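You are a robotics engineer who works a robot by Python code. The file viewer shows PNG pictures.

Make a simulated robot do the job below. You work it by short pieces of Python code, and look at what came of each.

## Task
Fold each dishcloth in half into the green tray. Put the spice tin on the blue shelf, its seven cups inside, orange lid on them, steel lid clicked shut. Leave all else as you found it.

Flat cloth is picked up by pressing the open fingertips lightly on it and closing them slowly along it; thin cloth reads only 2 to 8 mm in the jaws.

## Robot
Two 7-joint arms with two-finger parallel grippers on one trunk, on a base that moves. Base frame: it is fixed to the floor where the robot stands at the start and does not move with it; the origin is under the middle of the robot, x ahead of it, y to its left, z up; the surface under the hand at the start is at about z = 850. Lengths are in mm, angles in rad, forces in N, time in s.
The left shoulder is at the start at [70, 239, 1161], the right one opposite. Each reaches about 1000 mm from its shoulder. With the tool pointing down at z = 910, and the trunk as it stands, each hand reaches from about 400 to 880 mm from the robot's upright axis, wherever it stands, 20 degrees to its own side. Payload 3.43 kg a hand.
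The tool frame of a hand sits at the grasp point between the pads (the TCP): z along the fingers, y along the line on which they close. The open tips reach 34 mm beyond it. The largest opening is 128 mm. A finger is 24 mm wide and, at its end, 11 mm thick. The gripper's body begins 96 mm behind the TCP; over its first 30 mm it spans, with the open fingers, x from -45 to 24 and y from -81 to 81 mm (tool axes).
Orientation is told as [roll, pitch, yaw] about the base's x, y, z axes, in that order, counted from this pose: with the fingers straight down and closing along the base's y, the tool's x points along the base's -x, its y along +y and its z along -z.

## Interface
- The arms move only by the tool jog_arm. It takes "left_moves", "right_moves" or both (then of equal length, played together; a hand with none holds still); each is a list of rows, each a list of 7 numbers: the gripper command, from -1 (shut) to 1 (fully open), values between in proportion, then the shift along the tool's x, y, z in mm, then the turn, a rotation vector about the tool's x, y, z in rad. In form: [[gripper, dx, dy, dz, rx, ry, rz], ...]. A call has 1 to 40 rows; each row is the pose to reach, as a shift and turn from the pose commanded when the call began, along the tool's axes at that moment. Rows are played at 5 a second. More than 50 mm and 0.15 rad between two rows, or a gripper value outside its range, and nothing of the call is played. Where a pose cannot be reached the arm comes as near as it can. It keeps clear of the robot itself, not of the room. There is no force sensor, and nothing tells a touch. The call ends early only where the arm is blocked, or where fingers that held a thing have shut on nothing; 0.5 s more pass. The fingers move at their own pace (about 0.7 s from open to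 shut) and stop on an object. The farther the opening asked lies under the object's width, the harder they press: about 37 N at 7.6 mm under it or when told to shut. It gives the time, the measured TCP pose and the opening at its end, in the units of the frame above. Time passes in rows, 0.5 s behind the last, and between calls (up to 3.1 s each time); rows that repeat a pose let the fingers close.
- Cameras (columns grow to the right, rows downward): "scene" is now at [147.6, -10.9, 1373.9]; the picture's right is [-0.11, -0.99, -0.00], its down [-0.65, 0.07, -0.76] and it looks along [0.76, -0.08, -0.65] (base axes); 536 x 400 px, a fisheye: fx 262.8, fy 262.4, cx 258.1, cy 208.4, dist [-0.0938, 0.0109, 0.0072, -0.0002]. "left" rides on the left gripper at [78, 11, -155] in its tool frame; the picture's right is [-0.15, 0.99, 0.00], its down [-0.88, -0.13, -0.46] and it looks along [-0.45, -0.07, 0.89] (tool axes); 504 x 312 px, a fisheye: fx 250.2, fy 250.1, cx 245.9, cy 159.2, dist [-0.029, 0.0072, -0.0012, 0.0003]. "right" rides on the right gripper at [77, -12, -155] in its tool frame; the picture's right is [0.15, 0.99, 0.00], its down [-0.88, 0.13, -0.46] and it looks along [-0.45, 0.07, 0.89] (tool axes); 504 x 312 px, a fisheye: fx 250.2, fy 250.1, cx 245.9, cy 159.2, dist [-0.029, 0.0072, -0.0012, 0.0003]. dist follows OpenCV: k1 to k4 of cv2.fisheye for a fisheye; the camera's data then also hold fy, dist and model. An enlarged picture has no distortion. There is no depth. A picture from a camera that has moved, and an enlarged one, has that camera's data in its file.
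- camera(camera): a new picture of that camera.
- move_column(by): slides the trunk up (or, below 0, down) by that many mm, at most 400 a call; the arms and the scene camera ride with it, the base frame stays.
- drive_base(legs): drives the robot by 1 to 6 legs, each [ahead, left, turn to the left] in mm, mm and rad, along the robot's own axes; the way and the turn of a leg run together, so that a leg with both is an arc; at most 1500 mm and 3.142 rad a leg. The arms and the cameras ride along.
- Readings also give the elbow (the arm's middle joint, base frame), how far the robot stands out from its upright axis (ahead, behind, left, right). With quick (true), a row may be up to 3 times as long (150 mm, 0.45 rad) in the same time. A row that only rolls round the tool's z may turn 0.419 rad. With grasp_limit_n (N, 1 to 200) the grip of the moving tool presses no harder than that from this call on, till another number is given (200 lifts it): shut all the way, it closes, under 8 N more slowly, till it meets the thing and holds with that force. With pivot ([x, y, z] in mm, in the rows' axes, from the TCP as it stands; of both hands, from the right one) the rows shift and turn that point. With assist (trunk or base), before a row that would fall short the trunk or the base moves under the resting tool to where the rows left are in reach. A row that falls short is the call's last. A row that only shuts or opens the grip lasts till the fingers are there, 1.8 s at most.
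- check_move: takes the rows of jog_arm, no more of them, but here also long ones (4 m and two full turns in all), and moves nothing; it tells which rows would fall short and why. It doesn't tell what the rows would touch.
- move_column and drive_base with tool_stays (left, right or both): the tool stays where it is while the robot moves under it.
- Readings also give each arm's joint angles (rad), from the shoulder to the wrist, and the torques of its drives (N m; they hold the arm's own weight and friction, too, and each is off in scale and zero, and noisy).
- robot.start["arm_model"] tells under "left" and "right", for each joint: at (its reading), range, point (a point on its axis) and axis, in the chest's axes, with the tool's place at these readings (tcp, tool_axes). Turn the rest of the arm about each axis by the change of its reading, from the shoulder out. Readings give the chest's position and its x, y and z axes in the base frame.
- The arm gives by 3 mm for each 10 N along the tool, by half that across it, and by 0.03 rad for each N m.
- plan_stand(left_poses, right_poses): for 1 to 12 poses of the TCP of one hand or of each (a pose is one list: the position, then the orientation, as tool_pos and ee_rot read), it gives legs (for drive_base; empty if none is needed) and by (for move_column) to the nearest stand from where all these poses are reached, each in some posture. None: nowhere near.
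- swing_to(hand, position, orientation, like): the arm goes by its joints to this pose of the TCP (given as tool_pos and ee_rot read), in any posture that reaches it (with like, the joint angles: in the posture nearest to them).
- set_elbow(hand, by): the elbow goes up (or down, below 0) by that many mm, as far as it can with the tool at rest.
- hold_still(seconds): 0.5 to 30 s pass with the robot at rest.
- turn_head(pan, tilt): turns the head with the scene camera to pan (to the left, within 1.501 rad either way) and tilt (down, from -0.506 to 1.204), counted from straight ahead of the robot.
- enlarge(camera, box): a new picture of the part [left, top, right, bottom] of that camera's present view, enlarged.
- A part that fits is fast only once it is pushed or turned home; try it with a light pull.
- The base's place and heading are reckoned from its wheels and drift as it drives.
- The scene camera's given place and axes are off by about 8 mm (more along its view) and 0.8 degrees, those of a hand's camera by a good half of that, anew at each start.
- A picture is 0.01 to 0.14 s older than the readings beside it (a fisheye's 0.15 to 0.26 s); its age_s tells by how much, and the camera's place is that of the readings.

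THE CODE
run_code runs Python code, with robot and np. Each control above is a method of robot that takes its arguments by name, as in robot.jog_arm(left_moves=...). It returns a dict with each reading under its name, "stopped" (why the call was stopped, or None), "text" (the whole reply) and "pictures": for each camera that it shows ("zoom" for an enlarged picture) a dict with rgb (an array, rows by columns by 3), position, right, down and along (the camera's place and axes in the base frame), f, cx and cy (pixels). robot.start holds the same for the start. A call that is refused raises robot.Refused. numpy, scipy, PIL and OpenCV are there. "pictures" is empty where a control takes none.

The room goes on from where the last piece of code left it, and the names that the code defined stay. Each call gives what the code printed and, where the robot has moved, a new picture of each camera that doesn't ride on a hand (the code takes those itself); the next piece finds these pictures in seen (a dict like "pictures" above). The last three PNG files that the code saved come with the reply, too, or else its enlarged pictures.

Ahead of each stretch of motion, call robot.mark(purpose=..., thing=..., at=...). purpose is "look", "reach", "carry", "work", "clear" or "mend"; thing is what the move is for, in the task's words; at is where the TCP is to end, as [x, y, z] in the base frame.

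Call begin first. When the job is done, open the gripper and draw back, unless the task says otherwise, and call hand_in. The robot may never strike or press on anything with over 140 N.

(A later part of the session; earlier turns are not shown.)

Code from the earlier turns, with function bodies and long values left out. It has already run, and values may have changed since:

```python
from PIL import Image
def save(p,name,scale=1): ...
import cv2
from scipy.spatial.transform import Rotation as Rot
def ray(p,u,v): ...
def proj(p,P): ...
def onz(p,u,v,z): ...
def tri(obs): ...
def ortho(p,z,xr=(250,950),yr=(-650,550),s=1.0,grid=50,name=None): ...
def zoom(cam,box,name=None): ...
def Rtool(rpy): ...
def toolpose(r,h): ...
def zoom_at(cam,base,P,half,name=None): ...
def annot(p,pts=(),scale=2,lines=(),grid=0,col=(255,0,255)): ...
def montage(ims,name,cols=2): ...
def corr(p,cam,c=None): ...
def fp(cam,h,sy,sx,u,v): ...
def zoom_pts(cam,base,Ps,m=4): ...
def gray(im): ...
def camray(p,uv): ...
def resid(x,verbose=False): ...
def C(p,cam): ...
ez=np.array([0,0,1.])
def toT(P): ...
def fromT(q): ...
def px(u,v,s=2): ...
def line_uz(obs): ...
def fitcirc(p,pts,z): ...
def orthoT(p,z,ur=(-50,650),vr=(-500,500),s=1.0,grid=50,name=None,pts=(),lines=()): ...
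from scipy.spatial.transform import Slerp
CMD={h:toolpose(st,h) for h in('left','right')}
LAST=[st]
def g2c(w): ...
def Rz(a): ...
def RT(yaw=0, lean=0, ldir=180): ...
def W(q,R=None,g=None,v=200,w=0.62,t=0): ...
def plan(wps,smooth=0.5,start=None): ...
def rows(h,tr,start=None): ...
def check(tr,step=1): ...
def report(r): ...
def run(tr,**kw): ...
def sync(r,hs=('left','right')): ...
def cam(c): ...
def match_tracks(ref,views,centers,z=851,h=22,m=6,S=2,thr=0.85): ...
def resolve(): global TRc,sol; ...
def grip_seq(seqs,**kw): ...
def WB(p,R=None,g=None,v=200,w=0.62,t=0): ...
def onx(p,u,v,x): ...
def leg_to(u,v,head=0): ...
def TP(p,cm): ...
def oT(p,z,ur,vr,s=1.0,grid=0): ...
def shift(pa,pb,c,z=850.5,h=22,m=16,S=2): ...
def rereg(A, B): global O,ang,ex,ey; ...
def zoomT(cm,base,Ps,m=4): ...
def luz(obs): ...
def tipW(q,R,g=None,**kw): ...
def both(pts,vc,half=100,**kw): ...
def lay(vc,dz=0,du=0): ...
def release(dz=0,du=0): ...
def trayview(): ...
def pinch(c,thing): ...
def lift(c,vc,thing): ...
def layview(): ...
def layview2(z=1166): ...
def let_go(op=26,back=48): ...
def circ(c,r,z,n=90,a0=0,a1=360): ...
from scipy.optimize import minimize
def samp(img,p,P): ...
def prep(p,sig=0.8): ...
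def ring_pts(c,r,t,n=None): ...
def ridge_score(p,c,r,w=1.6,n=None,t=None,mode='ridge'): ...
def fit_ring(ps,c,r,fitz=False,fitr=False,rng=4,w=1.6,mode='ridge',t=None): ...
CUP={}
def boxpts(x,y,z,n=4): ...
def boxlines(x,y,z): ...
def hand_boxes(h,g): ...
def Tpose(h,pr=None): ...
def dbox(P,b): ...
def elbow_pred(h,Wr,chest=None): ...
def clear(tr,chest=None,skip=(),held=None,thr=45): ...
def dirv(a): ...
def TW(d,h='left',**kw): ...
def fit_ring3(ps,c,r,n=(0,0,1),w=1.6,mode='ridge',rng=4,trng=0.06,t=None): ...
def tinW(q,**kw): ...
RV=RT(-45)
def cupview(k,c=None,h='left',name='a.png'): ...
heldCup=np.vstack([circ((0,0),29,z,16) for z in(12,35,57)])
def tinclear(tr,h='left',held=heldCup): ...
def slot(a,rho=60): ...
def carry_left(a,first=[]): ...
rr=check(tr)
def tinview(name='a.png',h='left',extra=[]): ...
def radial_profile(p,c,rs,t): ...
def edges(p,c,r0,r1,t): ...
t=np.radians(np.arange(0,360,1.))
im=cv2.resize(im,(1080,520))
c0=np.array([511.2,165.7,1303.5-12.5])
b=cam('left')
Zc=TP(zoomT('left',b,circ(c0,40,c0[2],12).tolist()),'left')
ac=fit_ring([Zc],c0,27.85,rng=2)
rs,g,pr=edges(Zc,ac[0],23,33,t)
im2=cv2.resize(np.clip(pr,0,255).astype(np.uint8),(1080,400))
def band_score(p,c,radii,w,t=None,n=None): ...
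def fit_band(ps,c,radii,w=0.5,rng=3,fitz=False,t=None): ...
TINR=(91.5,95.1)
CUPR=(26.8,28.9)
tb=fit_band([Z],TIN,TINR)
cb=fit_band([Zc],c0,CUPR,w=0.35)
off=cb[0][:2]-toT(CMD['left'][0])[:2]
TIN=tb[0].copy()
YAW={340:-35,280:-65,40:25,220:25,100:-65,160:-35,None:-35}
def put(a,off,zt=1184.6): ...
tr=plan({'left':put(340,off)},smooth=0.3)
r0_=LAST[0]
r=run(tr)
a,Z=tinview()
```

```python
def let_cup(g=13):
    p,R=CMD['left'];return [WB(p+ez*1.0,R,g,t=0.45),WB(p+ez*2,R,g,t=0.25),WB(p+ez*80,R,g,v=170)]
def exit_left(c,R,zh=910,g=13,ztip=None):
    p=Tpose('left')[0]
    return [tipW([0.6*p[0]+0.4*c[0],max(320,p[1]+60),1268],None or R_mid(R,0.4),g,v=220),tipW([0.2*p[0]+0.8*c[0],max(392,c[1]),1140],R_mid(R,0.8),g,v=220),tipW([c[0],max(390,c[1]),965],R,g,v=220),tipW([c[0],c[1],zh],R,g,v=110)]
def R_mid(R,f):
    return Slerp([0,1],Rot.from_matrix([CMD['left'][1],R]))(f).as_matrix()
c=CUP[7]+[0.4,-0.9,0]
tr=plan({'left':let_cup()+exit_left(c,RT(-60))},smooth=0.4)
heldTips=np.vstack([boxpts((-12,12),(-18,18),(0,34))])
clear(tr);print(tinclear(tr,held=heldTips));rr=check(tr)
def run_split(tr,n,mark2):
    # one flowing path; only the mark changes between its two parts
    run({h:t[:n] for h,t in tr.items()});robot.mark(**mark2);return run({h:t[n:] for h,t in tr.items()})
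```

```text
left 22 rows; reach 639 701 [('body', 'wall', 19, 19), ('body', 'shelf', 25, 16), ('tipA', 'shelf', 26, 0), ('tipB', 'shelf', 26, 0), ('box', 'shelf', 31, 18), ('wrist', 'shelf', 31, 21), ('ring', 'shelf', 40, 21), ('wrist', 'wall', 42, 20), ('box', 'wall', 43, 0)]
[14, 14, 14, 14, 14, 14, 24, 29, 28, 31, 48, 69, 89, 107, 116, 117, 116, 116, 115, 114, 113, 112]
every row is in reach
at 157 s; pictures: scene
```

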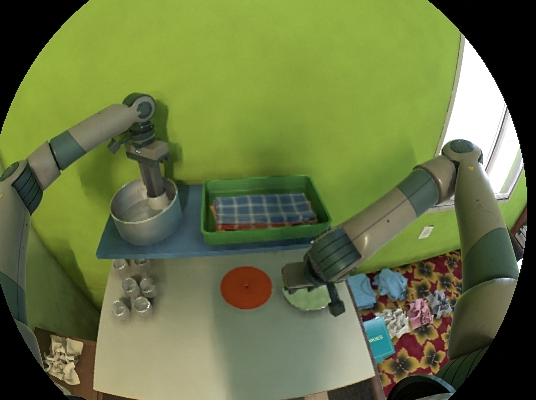

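```python
PLACED=[]
def let_go_cup(a,name='a.png',g=13.):
    p,R=CMD['left']
    t1=[(p,R,20.),(p+ez*0.5,R,g),(p+ez*1,R,g)]
    t2=plan({'left':[WB(p+ez*1.5,R,g,t=0.1),WB(p+ez*80,R,g,v=170)]},smooth=0.3,start={'left':(p+ez*1,R,g)})['left']
    robot.mark(purpose='clear',thing='cup',at=t2[-1][0].tolist())
    run({'left':t1+t2})
    b=cam('left');Z=TP(zoomT('left',b,circ(TIN,104,1238,16).tolist()),'left');return Z
def survey(Z,slots,name='a.png'):
    tb=fit_band([Z],TIN,TINR,rng=2);L=[circ(tb[0],93.3,1238)];print('tin',tb[0].round(1),round(tb[1],1))
    for a in slots:
        s=slot(a,61.7)*[1,1,0]+[0,0,1207.8];cb=fit_band([Z],s,CUPR,w=0.45,rng=2.3);d=cb[0]-tb[0]
        print(' slot',a,'rho',round(np.hypot(d[0],d[1]),1),'az',round(np.degrees(np.arctan2(d[1],d[0]))%360,1),'score',round(cb[1],1));L.append(circ(cb[0],27.85,1207.8))
    annot(Z,lines=L,scale=1.8).save(name);return tb
Z1=let_go_cup(340);PLACED.append(340)
c=CUP[7]+[0.4,-0.9,0]
tr=plan({'left':exit_left(c,RT(-60))},smooth=0.5);clear(tr);print(tinclear(tr,held=heldTips))
robot.mark(purpose='reach',thing='cup',at=tipW([c[0],c[1],873],RV)['p'].tolist())
r=run(tr)
def cupfit(k,c=None,name='b.png',z=893.8):
    c=np.array([*(CUP[k] if c is None else c)[:2],z]);b=cam('left');Z=TP(zoomT('left',b,circ(c,45,z,12).tolist()),'left')
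    cb=fit_band([Z],c,CUPR,w=0.35,rng=4);annot(Z,lines=[circ(cb[0],27.85,z)],scale=1.4).save(name);print('cup',k,cb[0].round(1),'shift',(cb[0]-c).round(1),'score',round(cb[1],1));return cb
cb=cupfit(7)
survey(Z1,PLACED)
```

```text
left T [ 509.   145.6 1298.4] err [ 0.6  0.8 -0.2] rot err [-0.     0.004 -0.002] grip 12.6 elbow [ 258.  369. 1470.] q [1.74, 0.513, -1.489, 1.328, 1.676, -1.763, 0.225]
right T [ 262.2 -219.1 1079.8] err [ 0.8 -0.3 -0.5] rot err [ 0.001  0.002 -0.   ] grip 38.2 elbow [ 229. -523. 1444.] q [1.735, 0.632, -2.145, 2.461, -2.224, 1.286, -1.175]
t 159.5 chest [-191.5  -49.4 1401.4]
left 17 rows; reach 648 701 [('body', 'wall', 19, 15), ('body', 'shelf', 26, 12), ('wrist', 'shelf', 31, 16), ('box', 'shelf', 31, 12), ('ring', 'shelf', 40, 16), ('wrist', 'wall', 42, 15), ('box', 'wall', 43, 0)]
[31, 30, 28, 29, 37, 57, 79, 98, 111, 117, 117, 116, 115, 114, 113, 112, 112]
left T [509.6 387.4 943. ] err [ 0.2  1.1 -1. ] rot err [-0.001  0.005  0.002] grip 12.6 elbow [ 193.  455. 1292.] q [1.241, 0.75, -1.58, 1.044, 1.478, -1.248, -0.73]
right T [ 262.1 -218.5 1080. ] err [ 0.7  0.3 -0.3] rot err [ 0.001  0.002 -0.   ] grip 38.2 elbow [ 229. -523. 1443.] q [1.737, 0.632, -2.145, 2.461, -2.222, 1.286, -1.176]
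t 163.4 chest [-191.8  -48.6 1401. ]
cup 7 [509.9 385.1 893.8] shift [ 0.8 -2.1  0. ] score 9.0
tin [ 451.4  165.7 1238. ] 13.8
 slot 340 rho 61.8 az 339.4 score 8.5
at 163 s; pictures: scene, b.png, a.png
```

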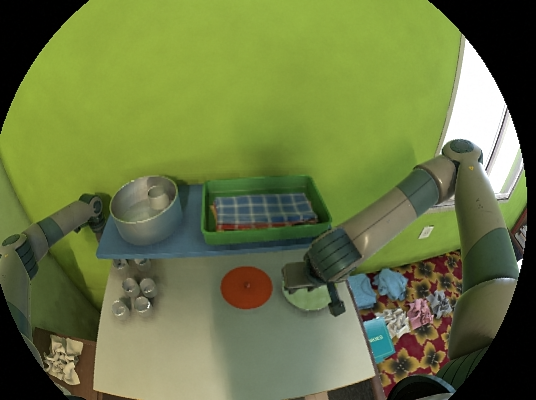

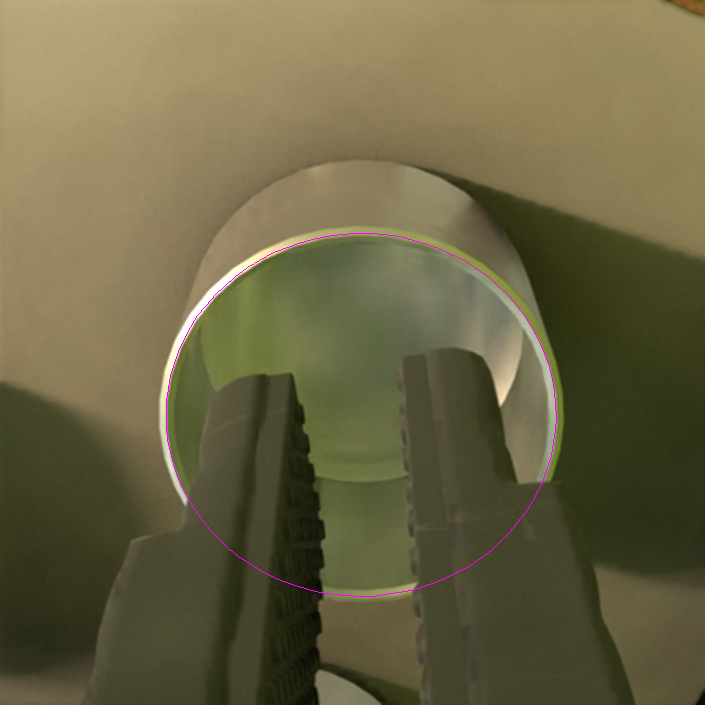

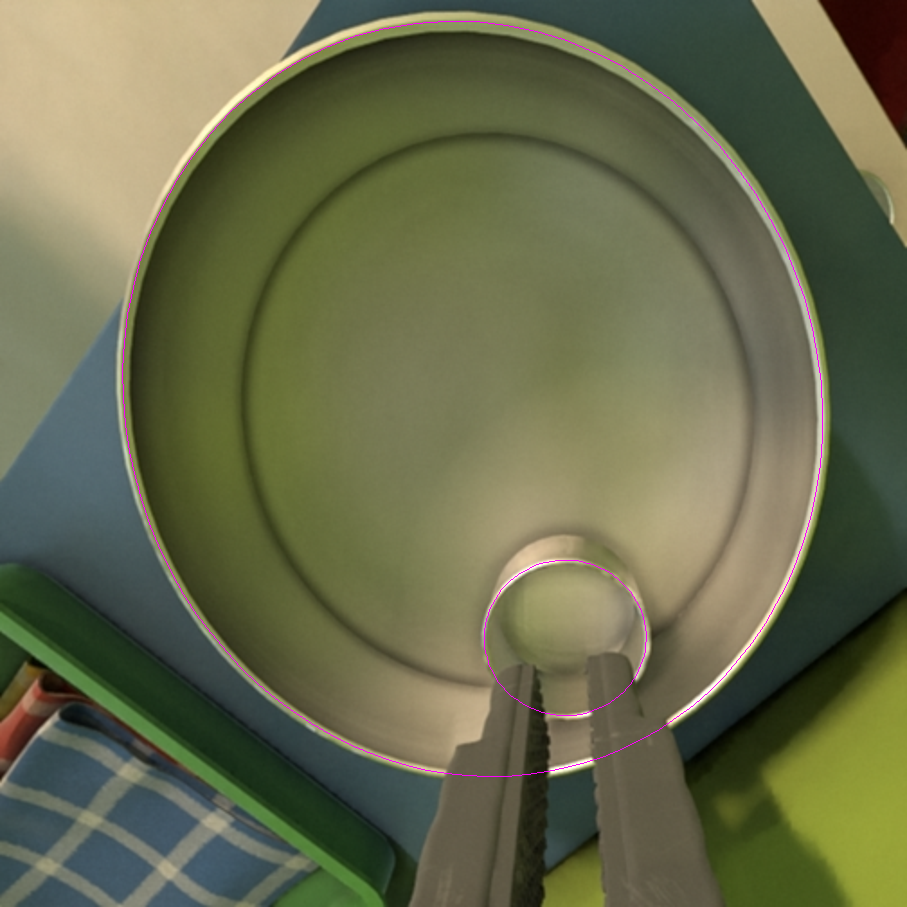

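```python
def grip_cup(c,R,pre=[]):
    tr=plan({'left':pre+[tipW([c[0],c[1],873],R,None,v=70)]},smooth=0.3)
    p,R,_=tr['left'][-1];tr['left']+=[(p,R,g) for g in(19.,25.,30.,34.,34.)]
    r=run(tr);return r['left_grip_width']
def carry_to(a,route='left'):
    p=Tpose('left')[0];s=slot(a,59.5)-[0.6,0,0];R=RT(YAW[a])
    if route=='left':
        w=[tipW([p[0],p[1],910],R_mid(R,0),v=130),tipW([0.75*p[0]+0.25*min(s[0],480),max(p[1]-8,392),1090],R_mid(R,0.15),v=220),tipW([0.45*p[0]+0.55*min(s[0],490),357,1248],R_mid(R,0.5),v=220),
           tipW([0.15*p[0]+0.85*s[0],max(275,s[1]+45),1295],R_mid(R,0.8),v=200),tipW([s[0],s[1]+10,1286],R,v=170),tipW([s[0],s[1],1268],R,v=70)]
    else:
        w=[tipW([p[0],p[1],910],R_mid(R,0),v=130),tipW([min(p[0],250),0.8*p[1]+0.2*s[1],1090],R_mid(R,0.15),v=220),tipW([275,0.5*p[1]+0.5*s[1],1248],R_mid(R,0.5),v=220),
           tipW([min(345,s[0]-40),0.2*p[1]+0.8*s[1],1295],R_mid(R,0.8),v=200),tipW([s[0]-10,s[1],1286],R,v=170),tipW([s[0],s[1],1268],R,v=70)]
    tr=plan({'left':w},smooth=0.5);clear(tr,held={'left':heldCup},thr=36);print(tinclear(tr));return tr
def hover_check(a):
    global TIN
    b=cam('left');Z=TP(zoomT('left',b,circ(TIN,104,1238,16).tolist()),'left')
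    tb=survey(Z,PLACED,'a.png')
    p,R=Tpose('left',toolpose(LAST[0],'left'));c0=p+R[:,2]*12.8
    Zc=TP(zoomT('left',b,circ(c0,42,c0[2],12).tolist()),'left');cb=fit_band([Zc],c0,CUPR,w=0.35,rng=2)
    off=cb[0][:2]-toT(CMD['left'][0])[:2];print('cup minus commanded',off.round(2),'score',round(cb[1],1))
    annot(Zc,lines=[circ(cb[0],27.85,c0[2]),circ(cb[0],28.9,c0[2]-44)],scale=1.2).save('b.png')
    return tb,off
w=grip_cup(cb[0]-[0.2,0.4,0],RT(-60))
tr=carry_to(280);rr=check(tr)
if 25<w<28 and 'every row' in rr['text']:
    robot.mark(purpose='carry',thing='cup',at=tipW([*slot(280,61.7)[:2],1186],RV)['p'].tolist())
    r=run(tr);tb,off=hover_check(280)
```

```text
left T [509.8 386.1 906.3] err [ 0.1  1.4 -0.7] rot err [-0.003  0.007 -0.   ] grip 26.6 elbow [ 198.  441. 1275.] q [1.201, 0.709, -1.604, 0.96, 1.497, -1.183, -0.768]
right T [ 262.  -218.5 1080. ] err [ 0.6  0.3 -0.3] rot err [ 0.001  0.002 -0.   ] grip 38.2 elbow [ 229. -523. 1443.] q [1.737, 0.632, -2.145, 2.461, -2.222, 1.286, -1.176]
t 175.1 chest [-192.   -48.7 1401.1]
left 21 rows; reach 608 711 [('held', 'table', 6, 0), ('body', 'wall', 19, 0), ('body', 'shelf', 23, 3), ('wrist', 'shelf', 27, 0), ('box', 'shelf', 28, 3), ('tipA', 'table', 29, 0), ('tipB', 'table', 29, 0)]
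[103, 103, 104, 104, 105, 106, 104, 97, 88, 77, 59, 33, 23, 31, 32, 47, 56, 35, 19, 11, 8]
every row is in reach
left T [ 461.4  107.9 1301.6] err [ 0.5  0.6 -0.4] rot err [0.003 0.002 0.002] grip 26.6 elbow [ 256.  373. 1476.] q [1.761, 0.522, -1.496, 1.517, 1.726, -1.749, -0.112]
right T [ 262.2 -219.2 1079.8] err [ 0.8 -0.4 -0.5] rot err [ 0.001  0.002 -0.   ] grip 38.2 elbow [ 229. -523. 1443.] q [1.738, 0.632, -2.145, 2.463, -2.22, 1.286, -1.176]
t 179.9 chest [-191.5  -49.5 1400.5]
tin [ 450.4  166.1 1238. ] 13.0
 slot 340 rho 61.9 az 339.4 score 10.3
cup minus commanded [0.01 0.47] score 11.5
at 181 s; pictures: scene, a.png, b.png
```

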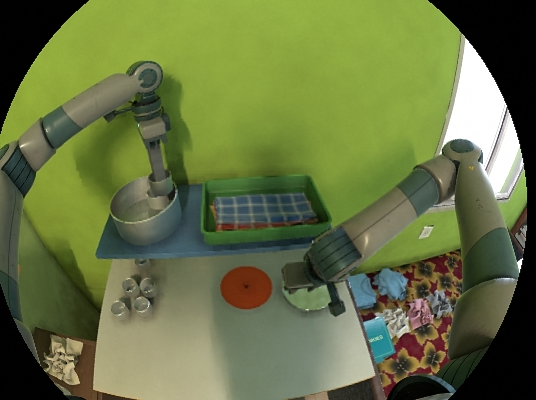

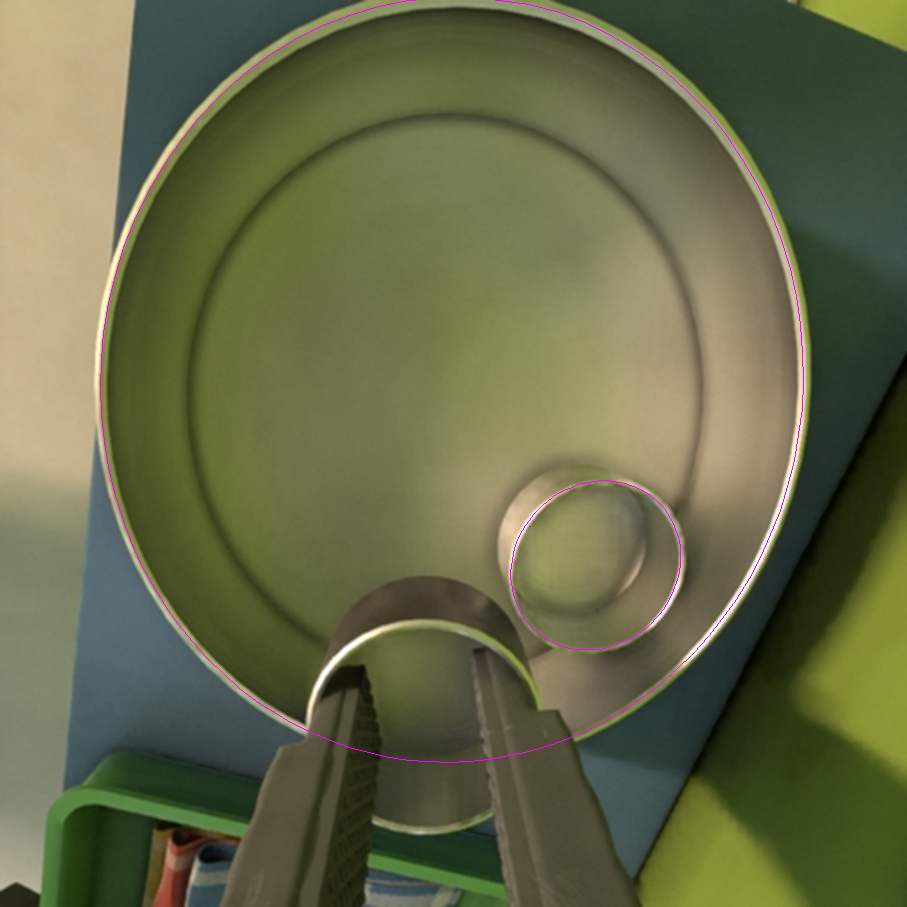

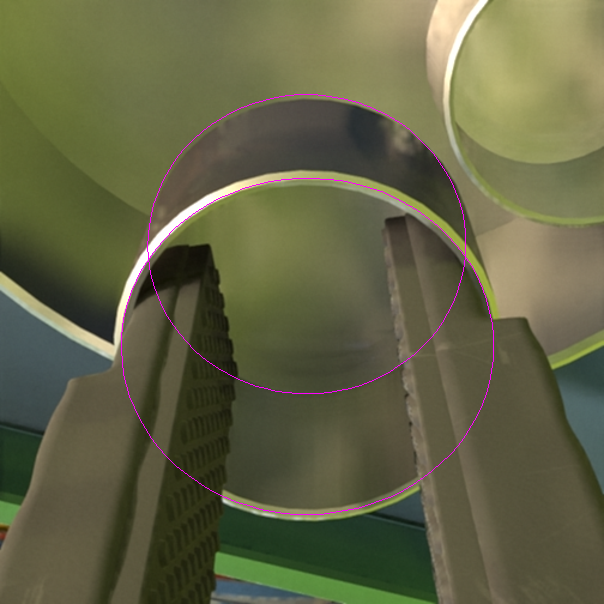

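```python
def place(a,tb,off):
    global TIN
    assert np.linalg.norm(tb[0][:2]-TIN[:2])<2.5 and np.linalg.norm(off)<4
    TIN=tb[0].copy();R=RT(YAW[a]);s=slot(a,59.5)[:2]-off;e=slot(a,61.7)[:2]-off;zt=1186.0
    tr=plan({'left':[tipW([*s,1258],R,v=45),tipW([*s,1193],R,v=70),tipW([*e,zt+2],R,v=20),tipW([*e,zt],R,v=12)]},smooth=0.3)
    r=run(tr);dz=r['left_tool_pos'][2]-CMD['left'][0][2]
    ok=(-1<dz<3) and not r['stopped']
    if not ok: print('NOT SEATED',dz);return None
    Z=let_go_cup(a);PLACED.append(a);return Z
def lean_for(c,Wp):
    d=np.array(Wp,float)-np.array(c[:2]);L=np.linalg.norm(d);return np.degrees(np.arcsin(L/270)),np.degrees(np.arctan2(d[1],d[0])),d/L
Z1=place(280,tb,off);survey(Z1,PLACED)
c=CUP[6]+[0.8,-1.8,0];Wp=(505,378);th,ld,dv=lean_for(c,Wp);print(th,ld)
R6=RT(-45,th,ld);e=c[:2]-dv*np.tan(np.radians(th))*10
p=Tpose('left')[0]
tr=plan({'left':[tipW([480,320,1268],RT(-58),8,v=220),tipW([500,398,1140],RT(-50),8,v=220),tipW([503,392,955],RT(-45),8,v=220),tipW([515,335,918],RT(-45,th*0.6,ld),8,v=150),tipW([*e,910],R6,8,v=100)]},smooth=0.5)
clear(tr);print(tinclear(tr,held=heldTips));check(tr)
```

```text
left T [ 461.8  105.5 1220.4] err [0.7 0.7 0.4] rot err [0.002 0.002 0.002] grip 26.6 elbow [ 258.  378. 1429.] q [1.641, 0.538, -1.522, 1.569, 1.628, -1.655, -0.091]
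right T [ 262.  -219.3 1079.9] err [ 0.7 -0.5 -0.4] rot err [ 0.001  0.002 -0.   ] grip 38.2 elbow [ 229. -523. 1443.] q [1.737, 0.632, -2.145, 2.463, -2.22, 1.286, -1.176]
t 184.8 chest [-191.7  -49.5 1400.5]
left T [ 461.9  105.2 1299.6] err [ 0.8  0.4 -0.4] rot err [0.003 0.003 0.002] grip 13.0 elbow [ 257.  370. 1473.] q [1.751, 0.517, -1.484, 1.511, 1.719, -1.754, -0.11]
right T [ 262.3 -219.3 1079.8] err [ 0.9 -0.5 -0.5] rot err [ 0.001  0.002 -0.   ] grip 38.2 elbow [ 229. -523. 1443.] q [1.738, 0.632, -2.145, 2.463, -2.218, 1.286, -1.176]
t 187.4 chest [-191.6  -49.6 1400. ]
tin [ 452.  166. 1238.] 9.6
 slot 340 rho 61.7 az 338.5 score 10.3
 slot 280 rho 61.7 az 276.9 score 8.4
19.165047910747806 104.7661930758038
left 20 rows; reach 607 699 [('body', 'brkL4', 10, 19), ('body', 'shelf', 15, 14), ('body', 'brkL5', 15, 19), ('body', 'wall', 17, 19), ('wrist', 'shelf', 17, 19), ('body', 'brkL3', 17, 19), ('ring', 'shelf', 18, 19), ('box', 'brkL2', 26, 19), ('box', 'brkL3', 26, 19), ('box', 'shelf', 30, 14), ('body', 'brkL2', 32, 19), ('box', 'brkL1', 33, 19), ('fore', 'shelf', 34, 19), ('body', 'brkL6', 37, 19), ('box', 'wall', 38, 19), ('box', 'brkL4', 41, 19), ('ring', 'brkL3', 44, 19), ('finB', 'brkL3', 45, 19), ('ring', 'brkL4', 45, 19)]
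[36, 55, 58, 31, 30, 32, 54, 78, 100, 114, 119, 118, 117, 111, 96, 76, 57, 43, 35, 32]
every row is in reach
at 187 s; pictures: scene, a.png
```

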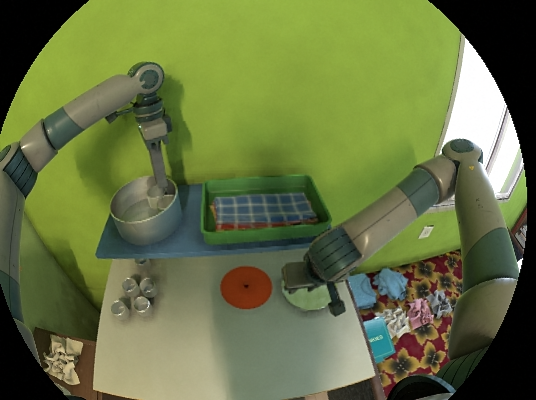

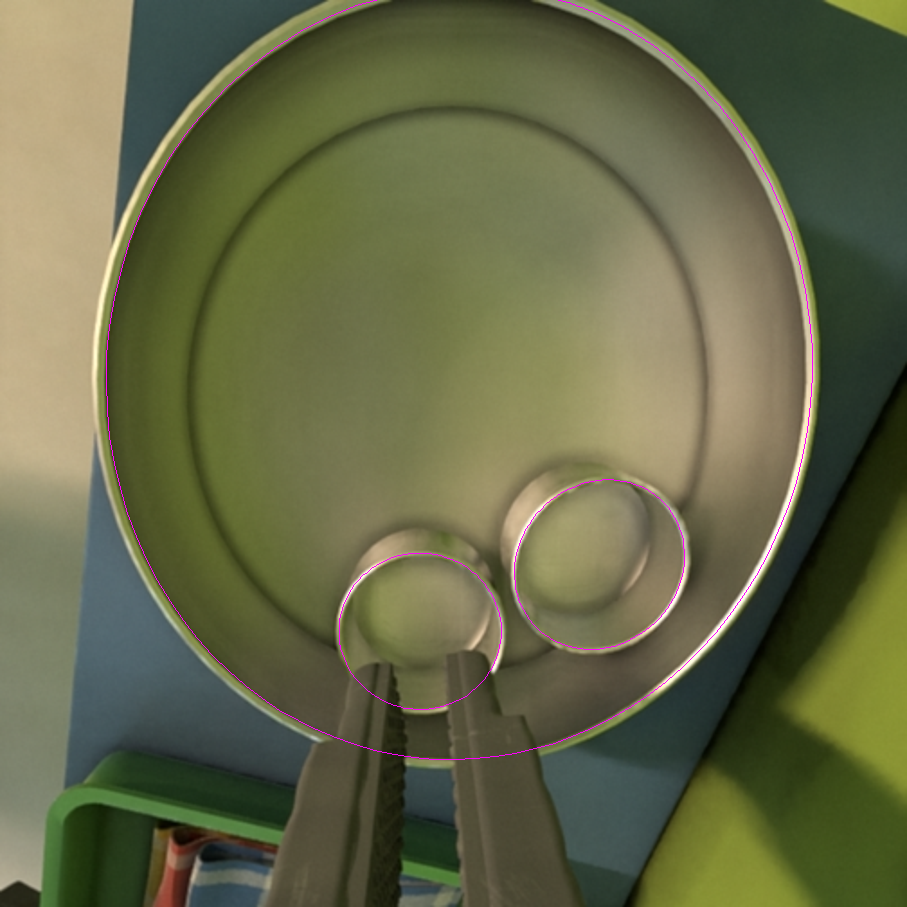

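```python
def fit_band(ps,c,radii,w=0.5,rng=3,fitz=False,t=None):
    c=np.array(c,float);f=lambda x:-sum(band_score(p,c+[x[0],x[1],x[2] if fitz else 0],radii,w,t) for p in ps)
    g=np.arange(-rng,rng+.1,0.5);cand=sorted((f([a,b,0]),a,b) for a in g for b in g)[:3];res=[]
    for _,a,b in cand:
        x0=np.array([a,b,0.]);res.append(minimize(f,x0,method='Nelder-Mead',options=dict(initial_simplex=np.vstack([x0,x0+0.3*np.eye(3)]),xatol=0.03,fatol=1e-2)))
    s=min(res,key=lambda s:s.fun)
    return c+[s.x[0],s.x[1],s.x[2] if fitz else 0],-s.fun/len(ps)
print(fit_band([Z1],TIN,TINR,rng=2),fit_band([Z1],TIN,TINR,rng=2,fitz=True),fit_band([Z1],TIN+[0,0,1],TINR,rng=2,fitz=True))
Wp=(499,388);th,ld,dv=lean_for(c,Wp);print(th,ld)
R6=RT(-48,th,ld);e=c[:2]-dv*np.tan(np.radians(th))*10
tr=plan({'left':[tipW([480,320,1268],RT(-58),8,v=220),tipW([497,402,1140],RT(-52),8,v=220),tipW([499,398,945],RT(-48),8,v=220),tipW([513,340,916],RT(-48,th*0.55,ld),8,v=150),tipW([*e,910],R6,8,v=100)]},smooth=0.5)
clear(tr,thr=30);rr=check(tr)
robot.mark(purpose='reach',thing='cup',at=tipW([*e,873],R6)['p'].tolist())
r=run(tr);cb=cupfit(6,c);save(cam('left'),'a.png',2)
```

```text
(array([ 452.045,  165.959, 1238.   ]), np.float64(9.56750774383545)) (array([ 450.945,  165.475, 1240.426]), np.float64(12.903826713562012)) (array([ 450.935,  165.474, 1240.417]), np.float64(12.904000282287598))
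21.713426314057646 106.63245193014914
left 20 rows; reach 607 698 [('body', 'brkL4', 18, 19), ('body', 'wall', 18, 19), ('body', 'brkL5', 21, 19), ('body', 'shelf', 24, 13), ('body', 'brkL3', 25, 19), ('wrist', 'shelf', 26, 19), ('ring', 'shelf', 27, 19)]
every row is in reach
left T [525.1 302.  940.8] err [-0.   1.5 -0.8] rot err [ 0.001 -0.001 -0.003] grip 10.1 elbow [ 181.  458. 1266.] q [1.143, 0.756, -1.436, 1.068, 1.719, -1.077, -0.648]
right T [ 262.1 -218.5 1080. ] err [ 0.7  0.3 -0.3] rot err [ 0.001  0.002 -0.   ] grip 38.2 elbow [ 229. -523. 1443.] q [1.738, 0.632, -2.145, 2.463, -2.22, 1.286, -1.176]
t 191.7 chest [-191.9  -48.6 1400.5]
cup 6 [528.1 289.4 893.8] shift [ 0.5 -2.9  0. ] score 9.9
at 192 s; pictures: scene, b.png, a.png
```

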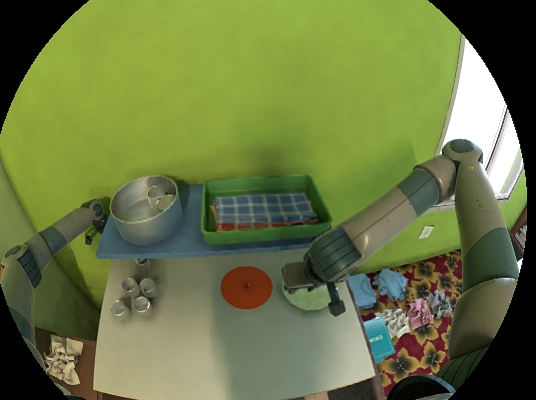

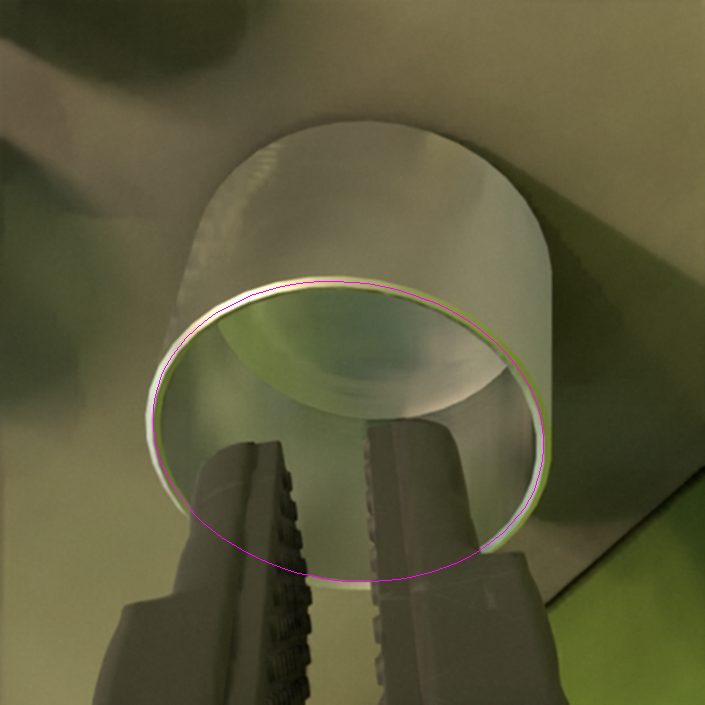

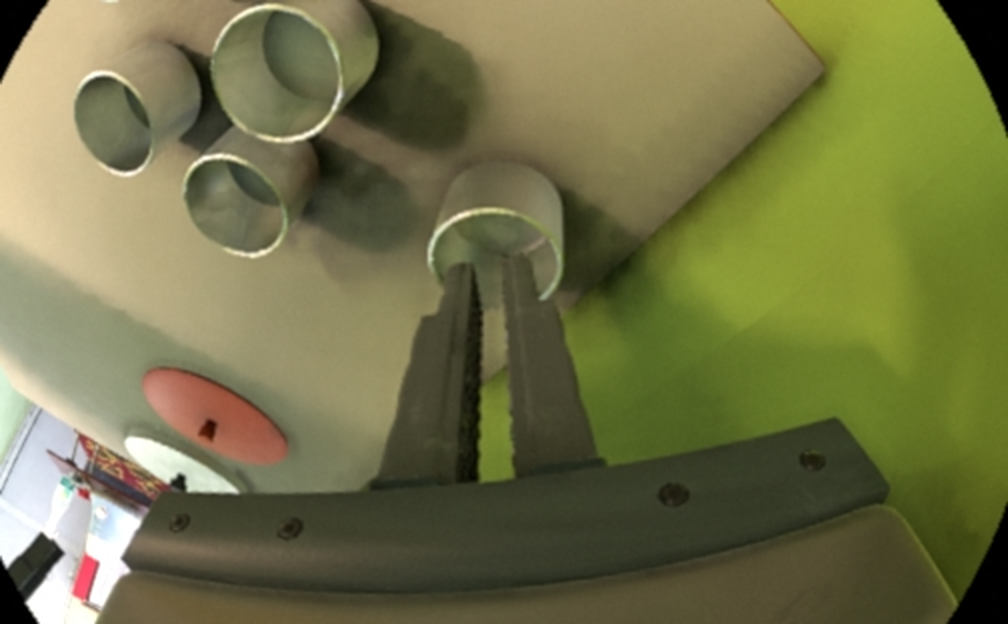

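```python
b=cam('left');Z=TP(zoomT('left',b,circ(cb[0],45,894,12).tolist()),'left')
print(fit_band([Z],cb[0],CUPR,w=0.35,rng=2),fit_band([Z],cb[0],CUPR,w=0.35,rng=2,fitz=True))
for z in(894,895,896): print(fit_band([Z],[528,290,z],CUPR,w=0.35,rng=3))
a=fit_band([Z],[528,290,895],CUPR,w=0.35,rng=3)[0]
annot(Z,lines=[circ(a,26.8,895),circ(a,28.9,895),circ(a,28.9,850.5)],scale=2).save('a.png')
Z=TP(zoom('left',[30,0,210,140]),'left')
for k in(2,3,4): print(k,CUP[k],fit_band([Z],[*CUP[k][:2],895],CUPR,w=0.35,rng=3))
```

```text
(array([528.041, 289.36 , 893.8  ]), np.float64(9.845271110534668)) (array([527.605, 290.128, 895.132]), np.float64(10.352945327758789))
(array([527.984, 289.503, 894.   ]), np.float64(9.958096504211426))
(array([527.654, 290.046, 895.   ]), np.float64(10.347356796264648))
(array([527.216, 290.663, 896.   ]), np.float64(10.0790433883667))
2 [332.056 263.61  893.5  ] (array([335.197, 260.037, 895.   ]), np.float64(10.294140815734863))
3 [410.153 251.886 893.5  ] (array([411.784, 248.044, 895.   ]), np.float64(9.449481964111328))
4 [410.035 324.088 893.5  ] (array([411.561, 319.814, 895.   ]), np.float64(11.120553016662598))
at 192 s; pictures: a.png
```

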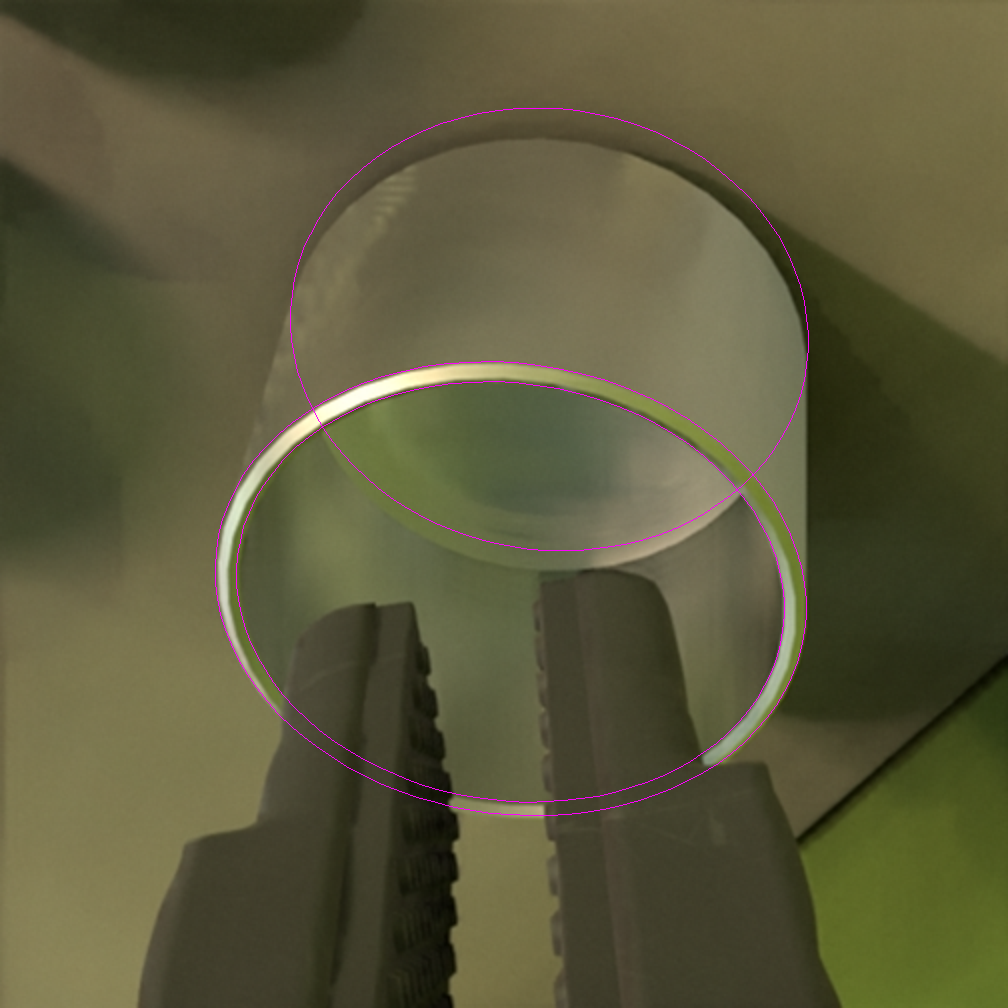

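```python
def slide_out(c,Wp,yaw,g=13):
    th,ld,dv=lean_for(c,Wp);R=RT(yaw,th,ld)
    err=toT(np.array(LAST[0]['left_tool_pos']))[:2]-toT(CMD['left'][0])[:2]
    e=np.array(c[:2])-dv*np.tan(np.radians(th))*10-err
    tr=plan({'left':[tipW([*e,903],R,None,v=40),tipW([*e,875],R,None,v=60)]},smooth=0.3)
    t2=plan({'left':[tipW([*Wp,873],RT(yaw),g,v=55)]},smooth=0.4,start={'left':tr['left'][-1]})
    clear({'left':tr['left']+t2['left']},thr=25,skip=('table',))
    robot.mark(purpose='carry',thing='cup',at=t2['left'][-1][0].tolist())
    r=run({'left':tr['left']+t2['left']})
    cam('left')
    return cupfit(0,np.array(Wp)-dv*8,z=894.6)
cb=slide_out([527.6,290.1],(499,388),-48)
```

```text
left 16 rows; reach 699 710 [('body', 'brkL4', 17, 0), ('body', 'wall', 18, 2), ('body', 'brkL5', 22, 0), ('wrist', 'shelf', 25, 2)]
left T [499.1 389.6 906.2] err [ 0.1  1.6 -0.8] rot err [-0.003  0.002 -0.002] grip 13.0 elbow [ 190.  453. 1279.] q [1.204, 0.742, -1.627, 1.021, 1.496, -1.169, -0.531]
right T [ 262.  -218.5 1080. ] err [ 0.6  0.3 -0.3] rot err [ 0.001  0.002 -0.   ] grip 38.2 elbow [ 229. -523. 1443.] q [1.737, 0.632, -2.145, 2.461, -2.222, 1.286, -1.176]
t 195.5 chest [-192.   -48.7 1401.2]
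cup 0 [502.7 384.8 894.6] shift [1.4 4.5 0. ] score 8.5
at 195 s; pictures: scene, b.png
```

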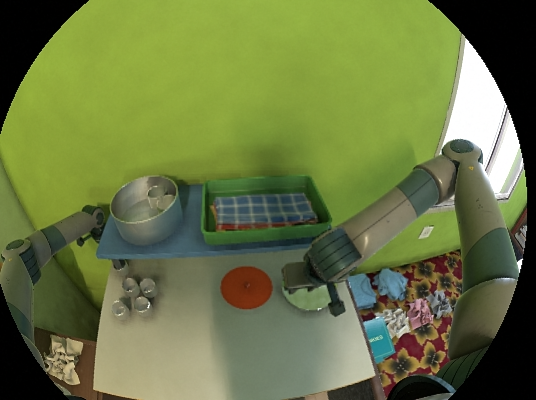

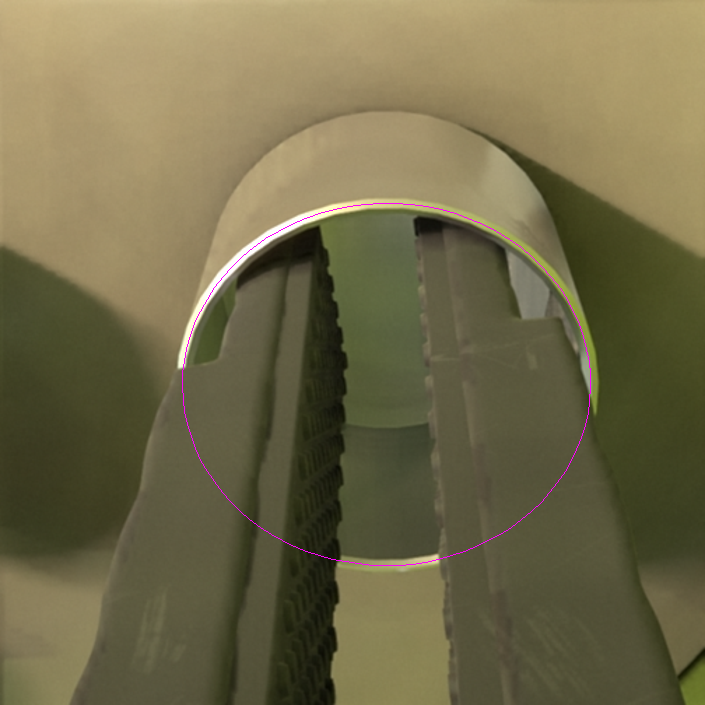

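```python
def centre_grip(cb,yaw):
    err=toT(np.array(LAST[0]['left_tool_pos']))[:2]-toT(CMD['left'][0])[:2]
    e=cb[0][:2]-err+[0,0.3]
    tr=plan({'left':[tipW([*e,873],RT(yaw),None,v=35)]},smooth=0.2)
    p,R,_=tr['left'][-1];tr['left']+=[(p,R,g) for g in(18.,24.,29.,34.,34.)]
    return run(tr)['left_grip_width']
def go_carry(a,w,route='left'):
    tr=carry_to(a,route);rr=check(tr)
    assert 25<w<28 and 'every row' in rr['text'] and min(tinclear(tr)[:-3])>12
    robot.mark(purpose='carry',thing='cup',at=tipW([*slot(a,61.7)[:2],1186],RV)['p'].tolist())
    r=run(tr);cam('left');return hover_check(a)
w=centre_grip(cb,-48)
tb,off=go_carry(100,w)
```

```text
left T [502.9 384.7 906.2] err [ 0.3  1.2 -0.8] rot err [0.001 0.003 0.   ] grip 26.3 elbow [ 194.  448. 1278.] q [1.206, 0.726, -1.625, 1.005, 1.494, -1.175, -0.531]
right T [ 262.  -218.5 1080. ] err [ 0.6  0.3 -0.3] rot err [ 0.001  0.002 -0.   ] grip 38.2 elbow [ 229. -523. 1443.] q [1.737, 0.632, -2.145, 2.461, -2.222, 1.286, -1.176]
t 206.7 chest [-192.1  -48.6 1401.2]
left 17 rows; reach 583 704 [('held', 'table', 6, 0), ('body', 'shelf', 14, 3), ('wrist', 'shelf', 26, 0), ('tipA', 'table', 29, 0), ('tipB', 'table', 29, 0), ('box', 'shelf', 30, 3), ('body', 'wall', 30, 0), ('held', 'shelf', 35, 8)]
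[100, 100, 101, 102, 103, 104, 101, 94, 84, 71, 50, 24, 25, 25, 17, 10, 8]
every row is in reach
left T [ 439.9  225.6 1301.5] err [ 0.3  0.9 -0.5] rot err [ 0.004  0.    -0.002] grip 26.6 elbow [ 201.  459. 1469.] q [1.766, 0.761, -1.496, 1.623, 1.721, -1.772, -0.248]
right T [ 262.2 -218.8 1079.8] err [ 0.9  0.1 -0.5] rot err [ 0.001  0.002 -0.   ] grip 38.2 elbow [ 229. -523. 1444.] q [1.735, 0.632, -2.147, 2.461, -2.224, 1.286, -1.176]
t 210.8 chest [-191.7  -49.  1401.7]
tin [ 450.9  165.4 1238. ] 10.9
 slot 340 rho 61.7 az 339.4 score 5.0
 slot 280 rho 61.1 az 278.1 score 8.2
cup minus commanded [ 0.38 -0.71] score 9.2
at 212 s; pictures: scene, a.png, b.png
```

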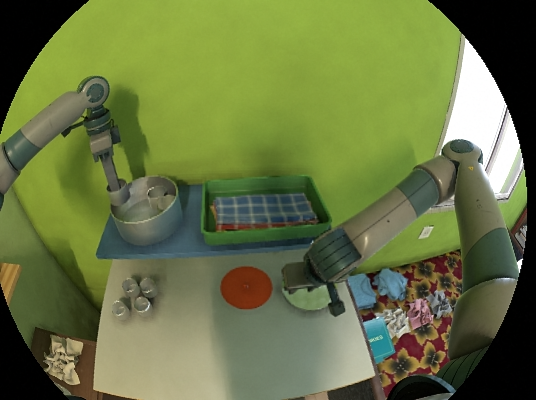

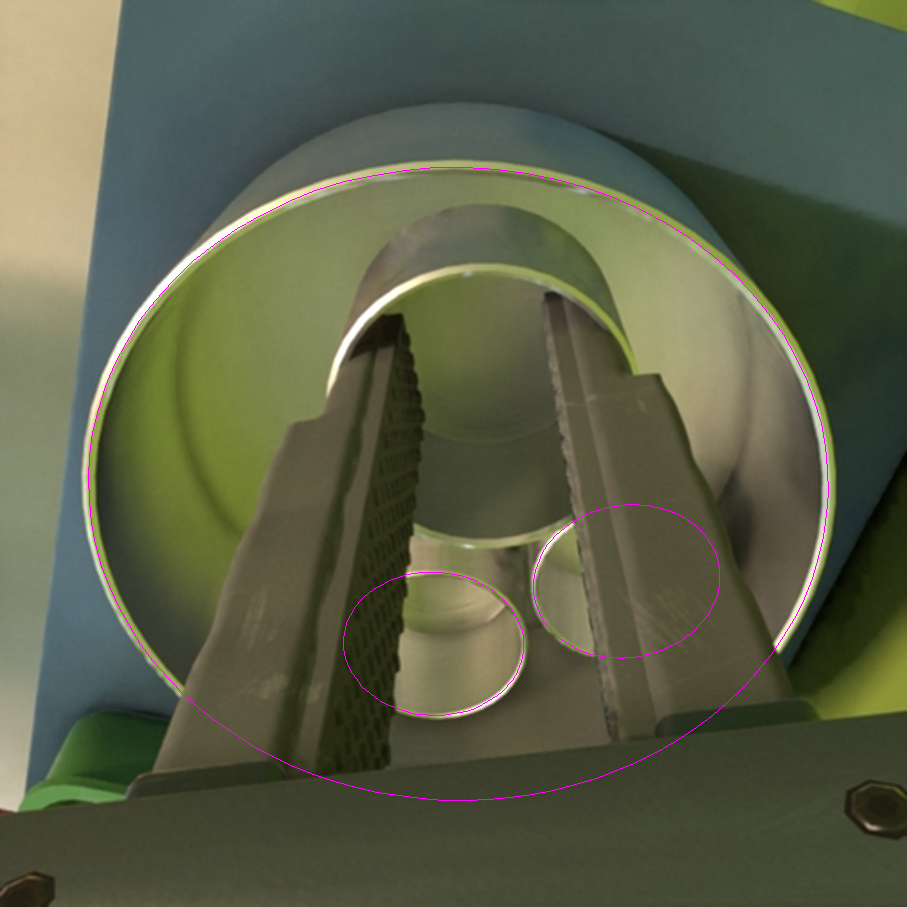

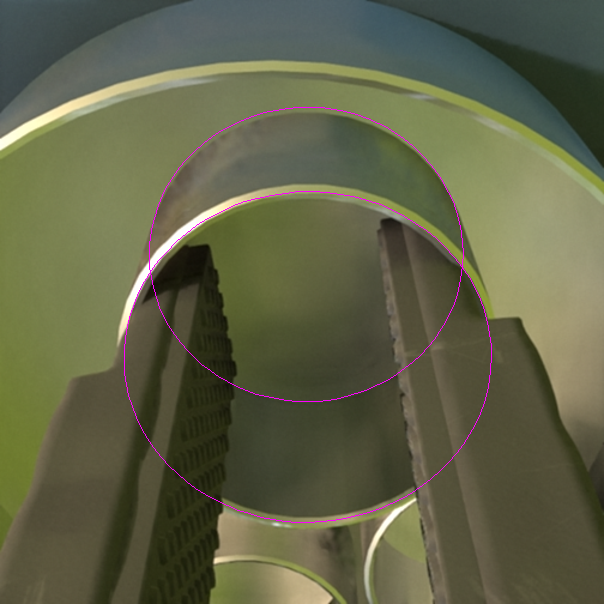

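```python
import inspect
def hover_check(a):
    b=cam('left');Z=TP(zoomT('left',b,circ(TIN,104,1238,16).tolist()),'left')
    tb=survey(Z,PLACED,'a.png')
    p,R=Tpose('left',toolpose(LAST[0],'left'));c0=p+R[:,2]*11.8
    Zc=TP(zoomT('left',b,circ(c0,42,c0[2],12).tolist()),'left');cb=fit_band([Zc],c0,CUPR,w=0.35,rng=2)
    off=cb[0][:2]-toT(CMD['left'][0])[:2];print('cup minus commanded',off.round(2),'score',round(cb[1],1))
    annot(Zc,lines=[circ(cb[0],27.85,c0[2]),circ(cb[0],28.9,c0[2]-44)],scale=1.2).save('b.png')
    return tb,off
Z1=place(100,tb,off+[-0.2,0.45])
def reach_lean(k,c,Wp,yaw,route='left',g=8):
    th,ld,dv=lean_for(c,Wp);R=RT(yaw,th,ld);e=np.array(c[:2])-dv*np.tan(np.radians(th))*10-[0,1.2];p=Tpose('left')[0]
    print('lean',th,ld)
    if route=='left':
        w=[tipW([0.7*p[0]+0.3*Wp[0],max(322,p[1]+70),1266],R_mid(RT(yaw),0.4),g,v=220),tipW([Wp[0],402,1140],R_mid(RT(yaw),0.85),g,v=220),tipW([Wp[0],max(399,Wp[1]),950],RT(yaw),g,v=220)]
    else:
        w=[tipW([min(300,p[0]-80),0.6*p[1]+0.4*Wp[1],1266],R_mid(RT(yaw),0.4),g,v=220),tipW([min(Wp[0],245),Wp[1],1140],R_mid(RT(yaw),0.85),g,v=220),tipW([min(Wp[0],245),Wp[1],950],RT(yaw),g,v=220)]
    w+=[tipW([*(0.5*e+0.5*np.array(Wp)),917],RT(yaw,th*0.5,ld),g,v=150),tipW([*e,911],R,g,v=90)]
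    tr=plan({'left':w},smooth=0.5);clear(tr,thr=30);tc=tinclear(tr,held=heldTips);print(tc);return tr,R,e
def do_reach(k,c,tr,R,e):
    rr=check(tr);assert 'every row' in rr['text']
    robot.mark(purpose='reach',thing='cup',at=tipW([*e,875],R)['p'].tolist())
    run(tr);cam('left');return cupfit(k,c,z=894.8)
c=np.array([411,321.5]);Wp=(404,385)
tr,R,e=reach_lean(4,c,Wp,-42)
cb=do_reach(4,c,tr,R,e)
```

```text
left T [ 440.8  227.3 1220.1] err [0.8 0.9 0.1] rot err [0.002 0.    0.   ] grip 26.6 elbow [ 199.  468. 1429.] q [1.649, 0.787, -1.538, 1.672, 1.632, -1.653, -0.239]
right T [ 262.1 -218.6 1079.9] err [ 0.7  0.2 -0.4] rot err [ 0.001  0.002 -0.   ] grip 38.2 elbow [ 229. -523. 1444.] q [1.735, 0.632, -2.147, 2.461, -2.224, 1.286, -1.176]
t 216.0 chest [-192.   -48.8 1402. ]
left T [ 440.7  227.8 1299.5] err [ 0.6  1.4 -0.5] rot err [0.002 0.002 0.   ] grip 13.7 elbow [ 201.  461. 1469.] q [1.772, 0.764, -1.506, 1.618, 1.726, -1.765, -0.255]
right T [ 262.  -218.7 1079.9] err [ 0.6  0.2 -0.4] rot err [ 0.001  0.002 -0.   ] grip 38.2 elbow [ 229. -523. 1443.] q [1.738, 0.632, -2.145, 2.461, -2.22, 1.286, -1.176]
t 218.5 chest [-192.1  -48.9 1400.4]
lean 13.686537417083997 96.290670773355
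left 16 rows; reach 570 608 [('body', 'shelf', 20, 10), ('wrist', 'shelf', 25, 15), ('ring', 'shelf', 27, 15)]
[28, 28, 32, 56, 82, 105, 120, 126, 125, 124, 117, 102, 80, 60, 48, 44]
every row is in reach
left T [410.4 326.8 942.7] err [-0.   0.9 -1.3] rot err [-0.002  0.003 -0.   ] grip 10.1 elbow [ 122.  526. 1303.] q [1.197, 0.983, -1.623, 1.513, 1.588, -1.052, -0.246]
right T [ 262.  -218.3 1079.9] err [ 0.6  0.5 -0.4] rot err [ 0.001  0.002 -0.   ] grip 38.2 elbow [ 229. -523. 1443.] q [1.737, 0.632, -2.145, 2.461, -2.22, 1.285, -1.178]
t 222.1 chest [-192.3  -48.4 1400.8]
cup 4 [410.2 321.  894.8] shift [-0.8 -0.5  0. ] score 9.6
at 222 s; pictures: scene, b.png
```

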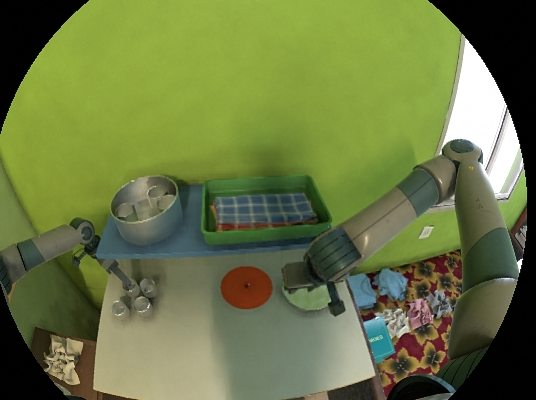

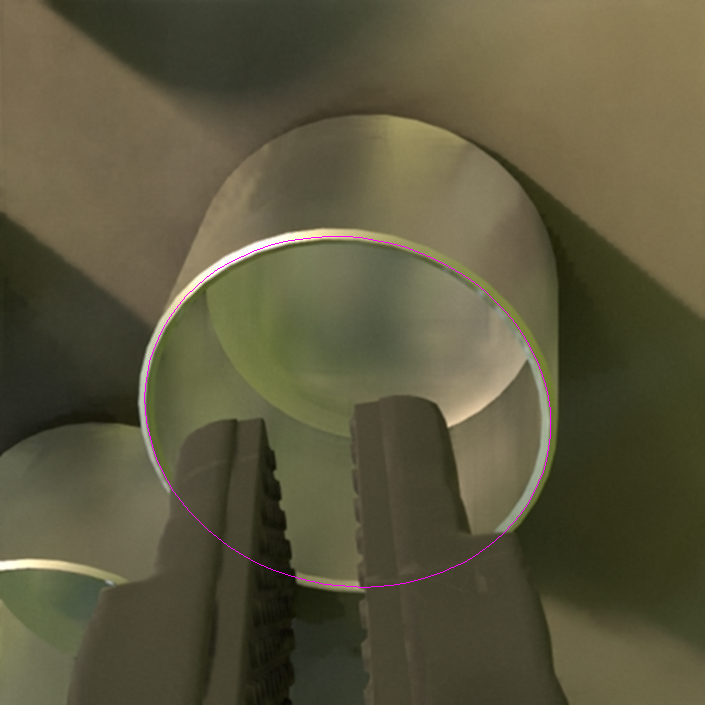

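```python
def carry_to(a,route='left'):
    p=Tpose('left')[0];s=slot(a,59.5)-[0.4,0.3,0];R=RT(YAW[a])
    if route=='left':
        w=[tipW([p[0],p[1]+2,905],R_mid(R,0),v=130),tipW([p[0],max(p[1],399),965],R_mid(R,0.03),v=220),tipW([0.75*p[0]+0.25*min(s[0],480),397,1090],R_mid(R,0.15),v=220),tipW([0.45*p[0]+0.55*min(s[0],490),357,1248],R_mid(R,0.5),v=220),
           tipW([0.15*p[0]+0.85*s[0],max(275,s[1]+45),1295],R_mid(R,0.8),v=200),tipW([s[0],s[1]+10,1286],R,v=170),tipW([s[0],s[1],1268],R,v=70)]
    else:
        w=[tipW([p[0],p[1],905],R_mid(R,0),v=130),tipW([min(p[0],243),p[1],965],R_mid(R,0.03),v=220),tipW([min(p[0],245),0.8*p[1]+0.2*s[1],1090],R_mid(R,0.15),v=220),tipW([275,0.5*p[1]+0.5*s[1],1248],R_mid(R,0.5),v=220),
           tipW([min(345,s[0]-40),0.2*p[1]+0.8*s[1],1295],R_mid(R,0.8),v=200),tipW([s[0]-10,s[1],1286],R,v=170),tipW([s[0],s[1],1268],R,v=70)]
    tr=plan({'left':w},smooth=0.5);clear(tr,held={'left':heldCup},thr=30,skip=('table',));print(tinclear(tr));return tr
cb=slide_out(cb[0],(404,387),-42)
assert cb[1]>7
w=centre_grip(cb,-42)
tb,off=go_carry(160,w)
```

```text
left 13 rows; reach 609 623 [('wrist', 'shelf', 25, 0)]
left T [404.  388.2 906.2] err [ 0.   1.2 -0.8] rot err [-0.004  0.002 -0.001] grip 14.0 elbow [ 129.  520. 1299.] q [1.201, 0.958, -1.709, 1.454, 1.395, -1.108, -0.176]
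right T [ 262.2 -218.4 1079.9] err [ 0.8  0.4 -0.4] rot err [ 0.001  0.002 -0.   ] grip 38.2 elbow [ 229. -523. 1444.] q [1.735, 0.632, -2.147, 2.459, -2.222, 1.285, -1.176]
t 225.0 chest [-192.3  -48.5 1401.4]
cup 0 [406.5 383.1 894.6] shift [1.7 4.1 0. ] score 6.7
Traceback (most recent call last):
  File "code76", line 12, in <module>
    assert cb[1]>7
           ^^^^^^^
AssertionError
at 225 s; pictures: scene, b.png
```

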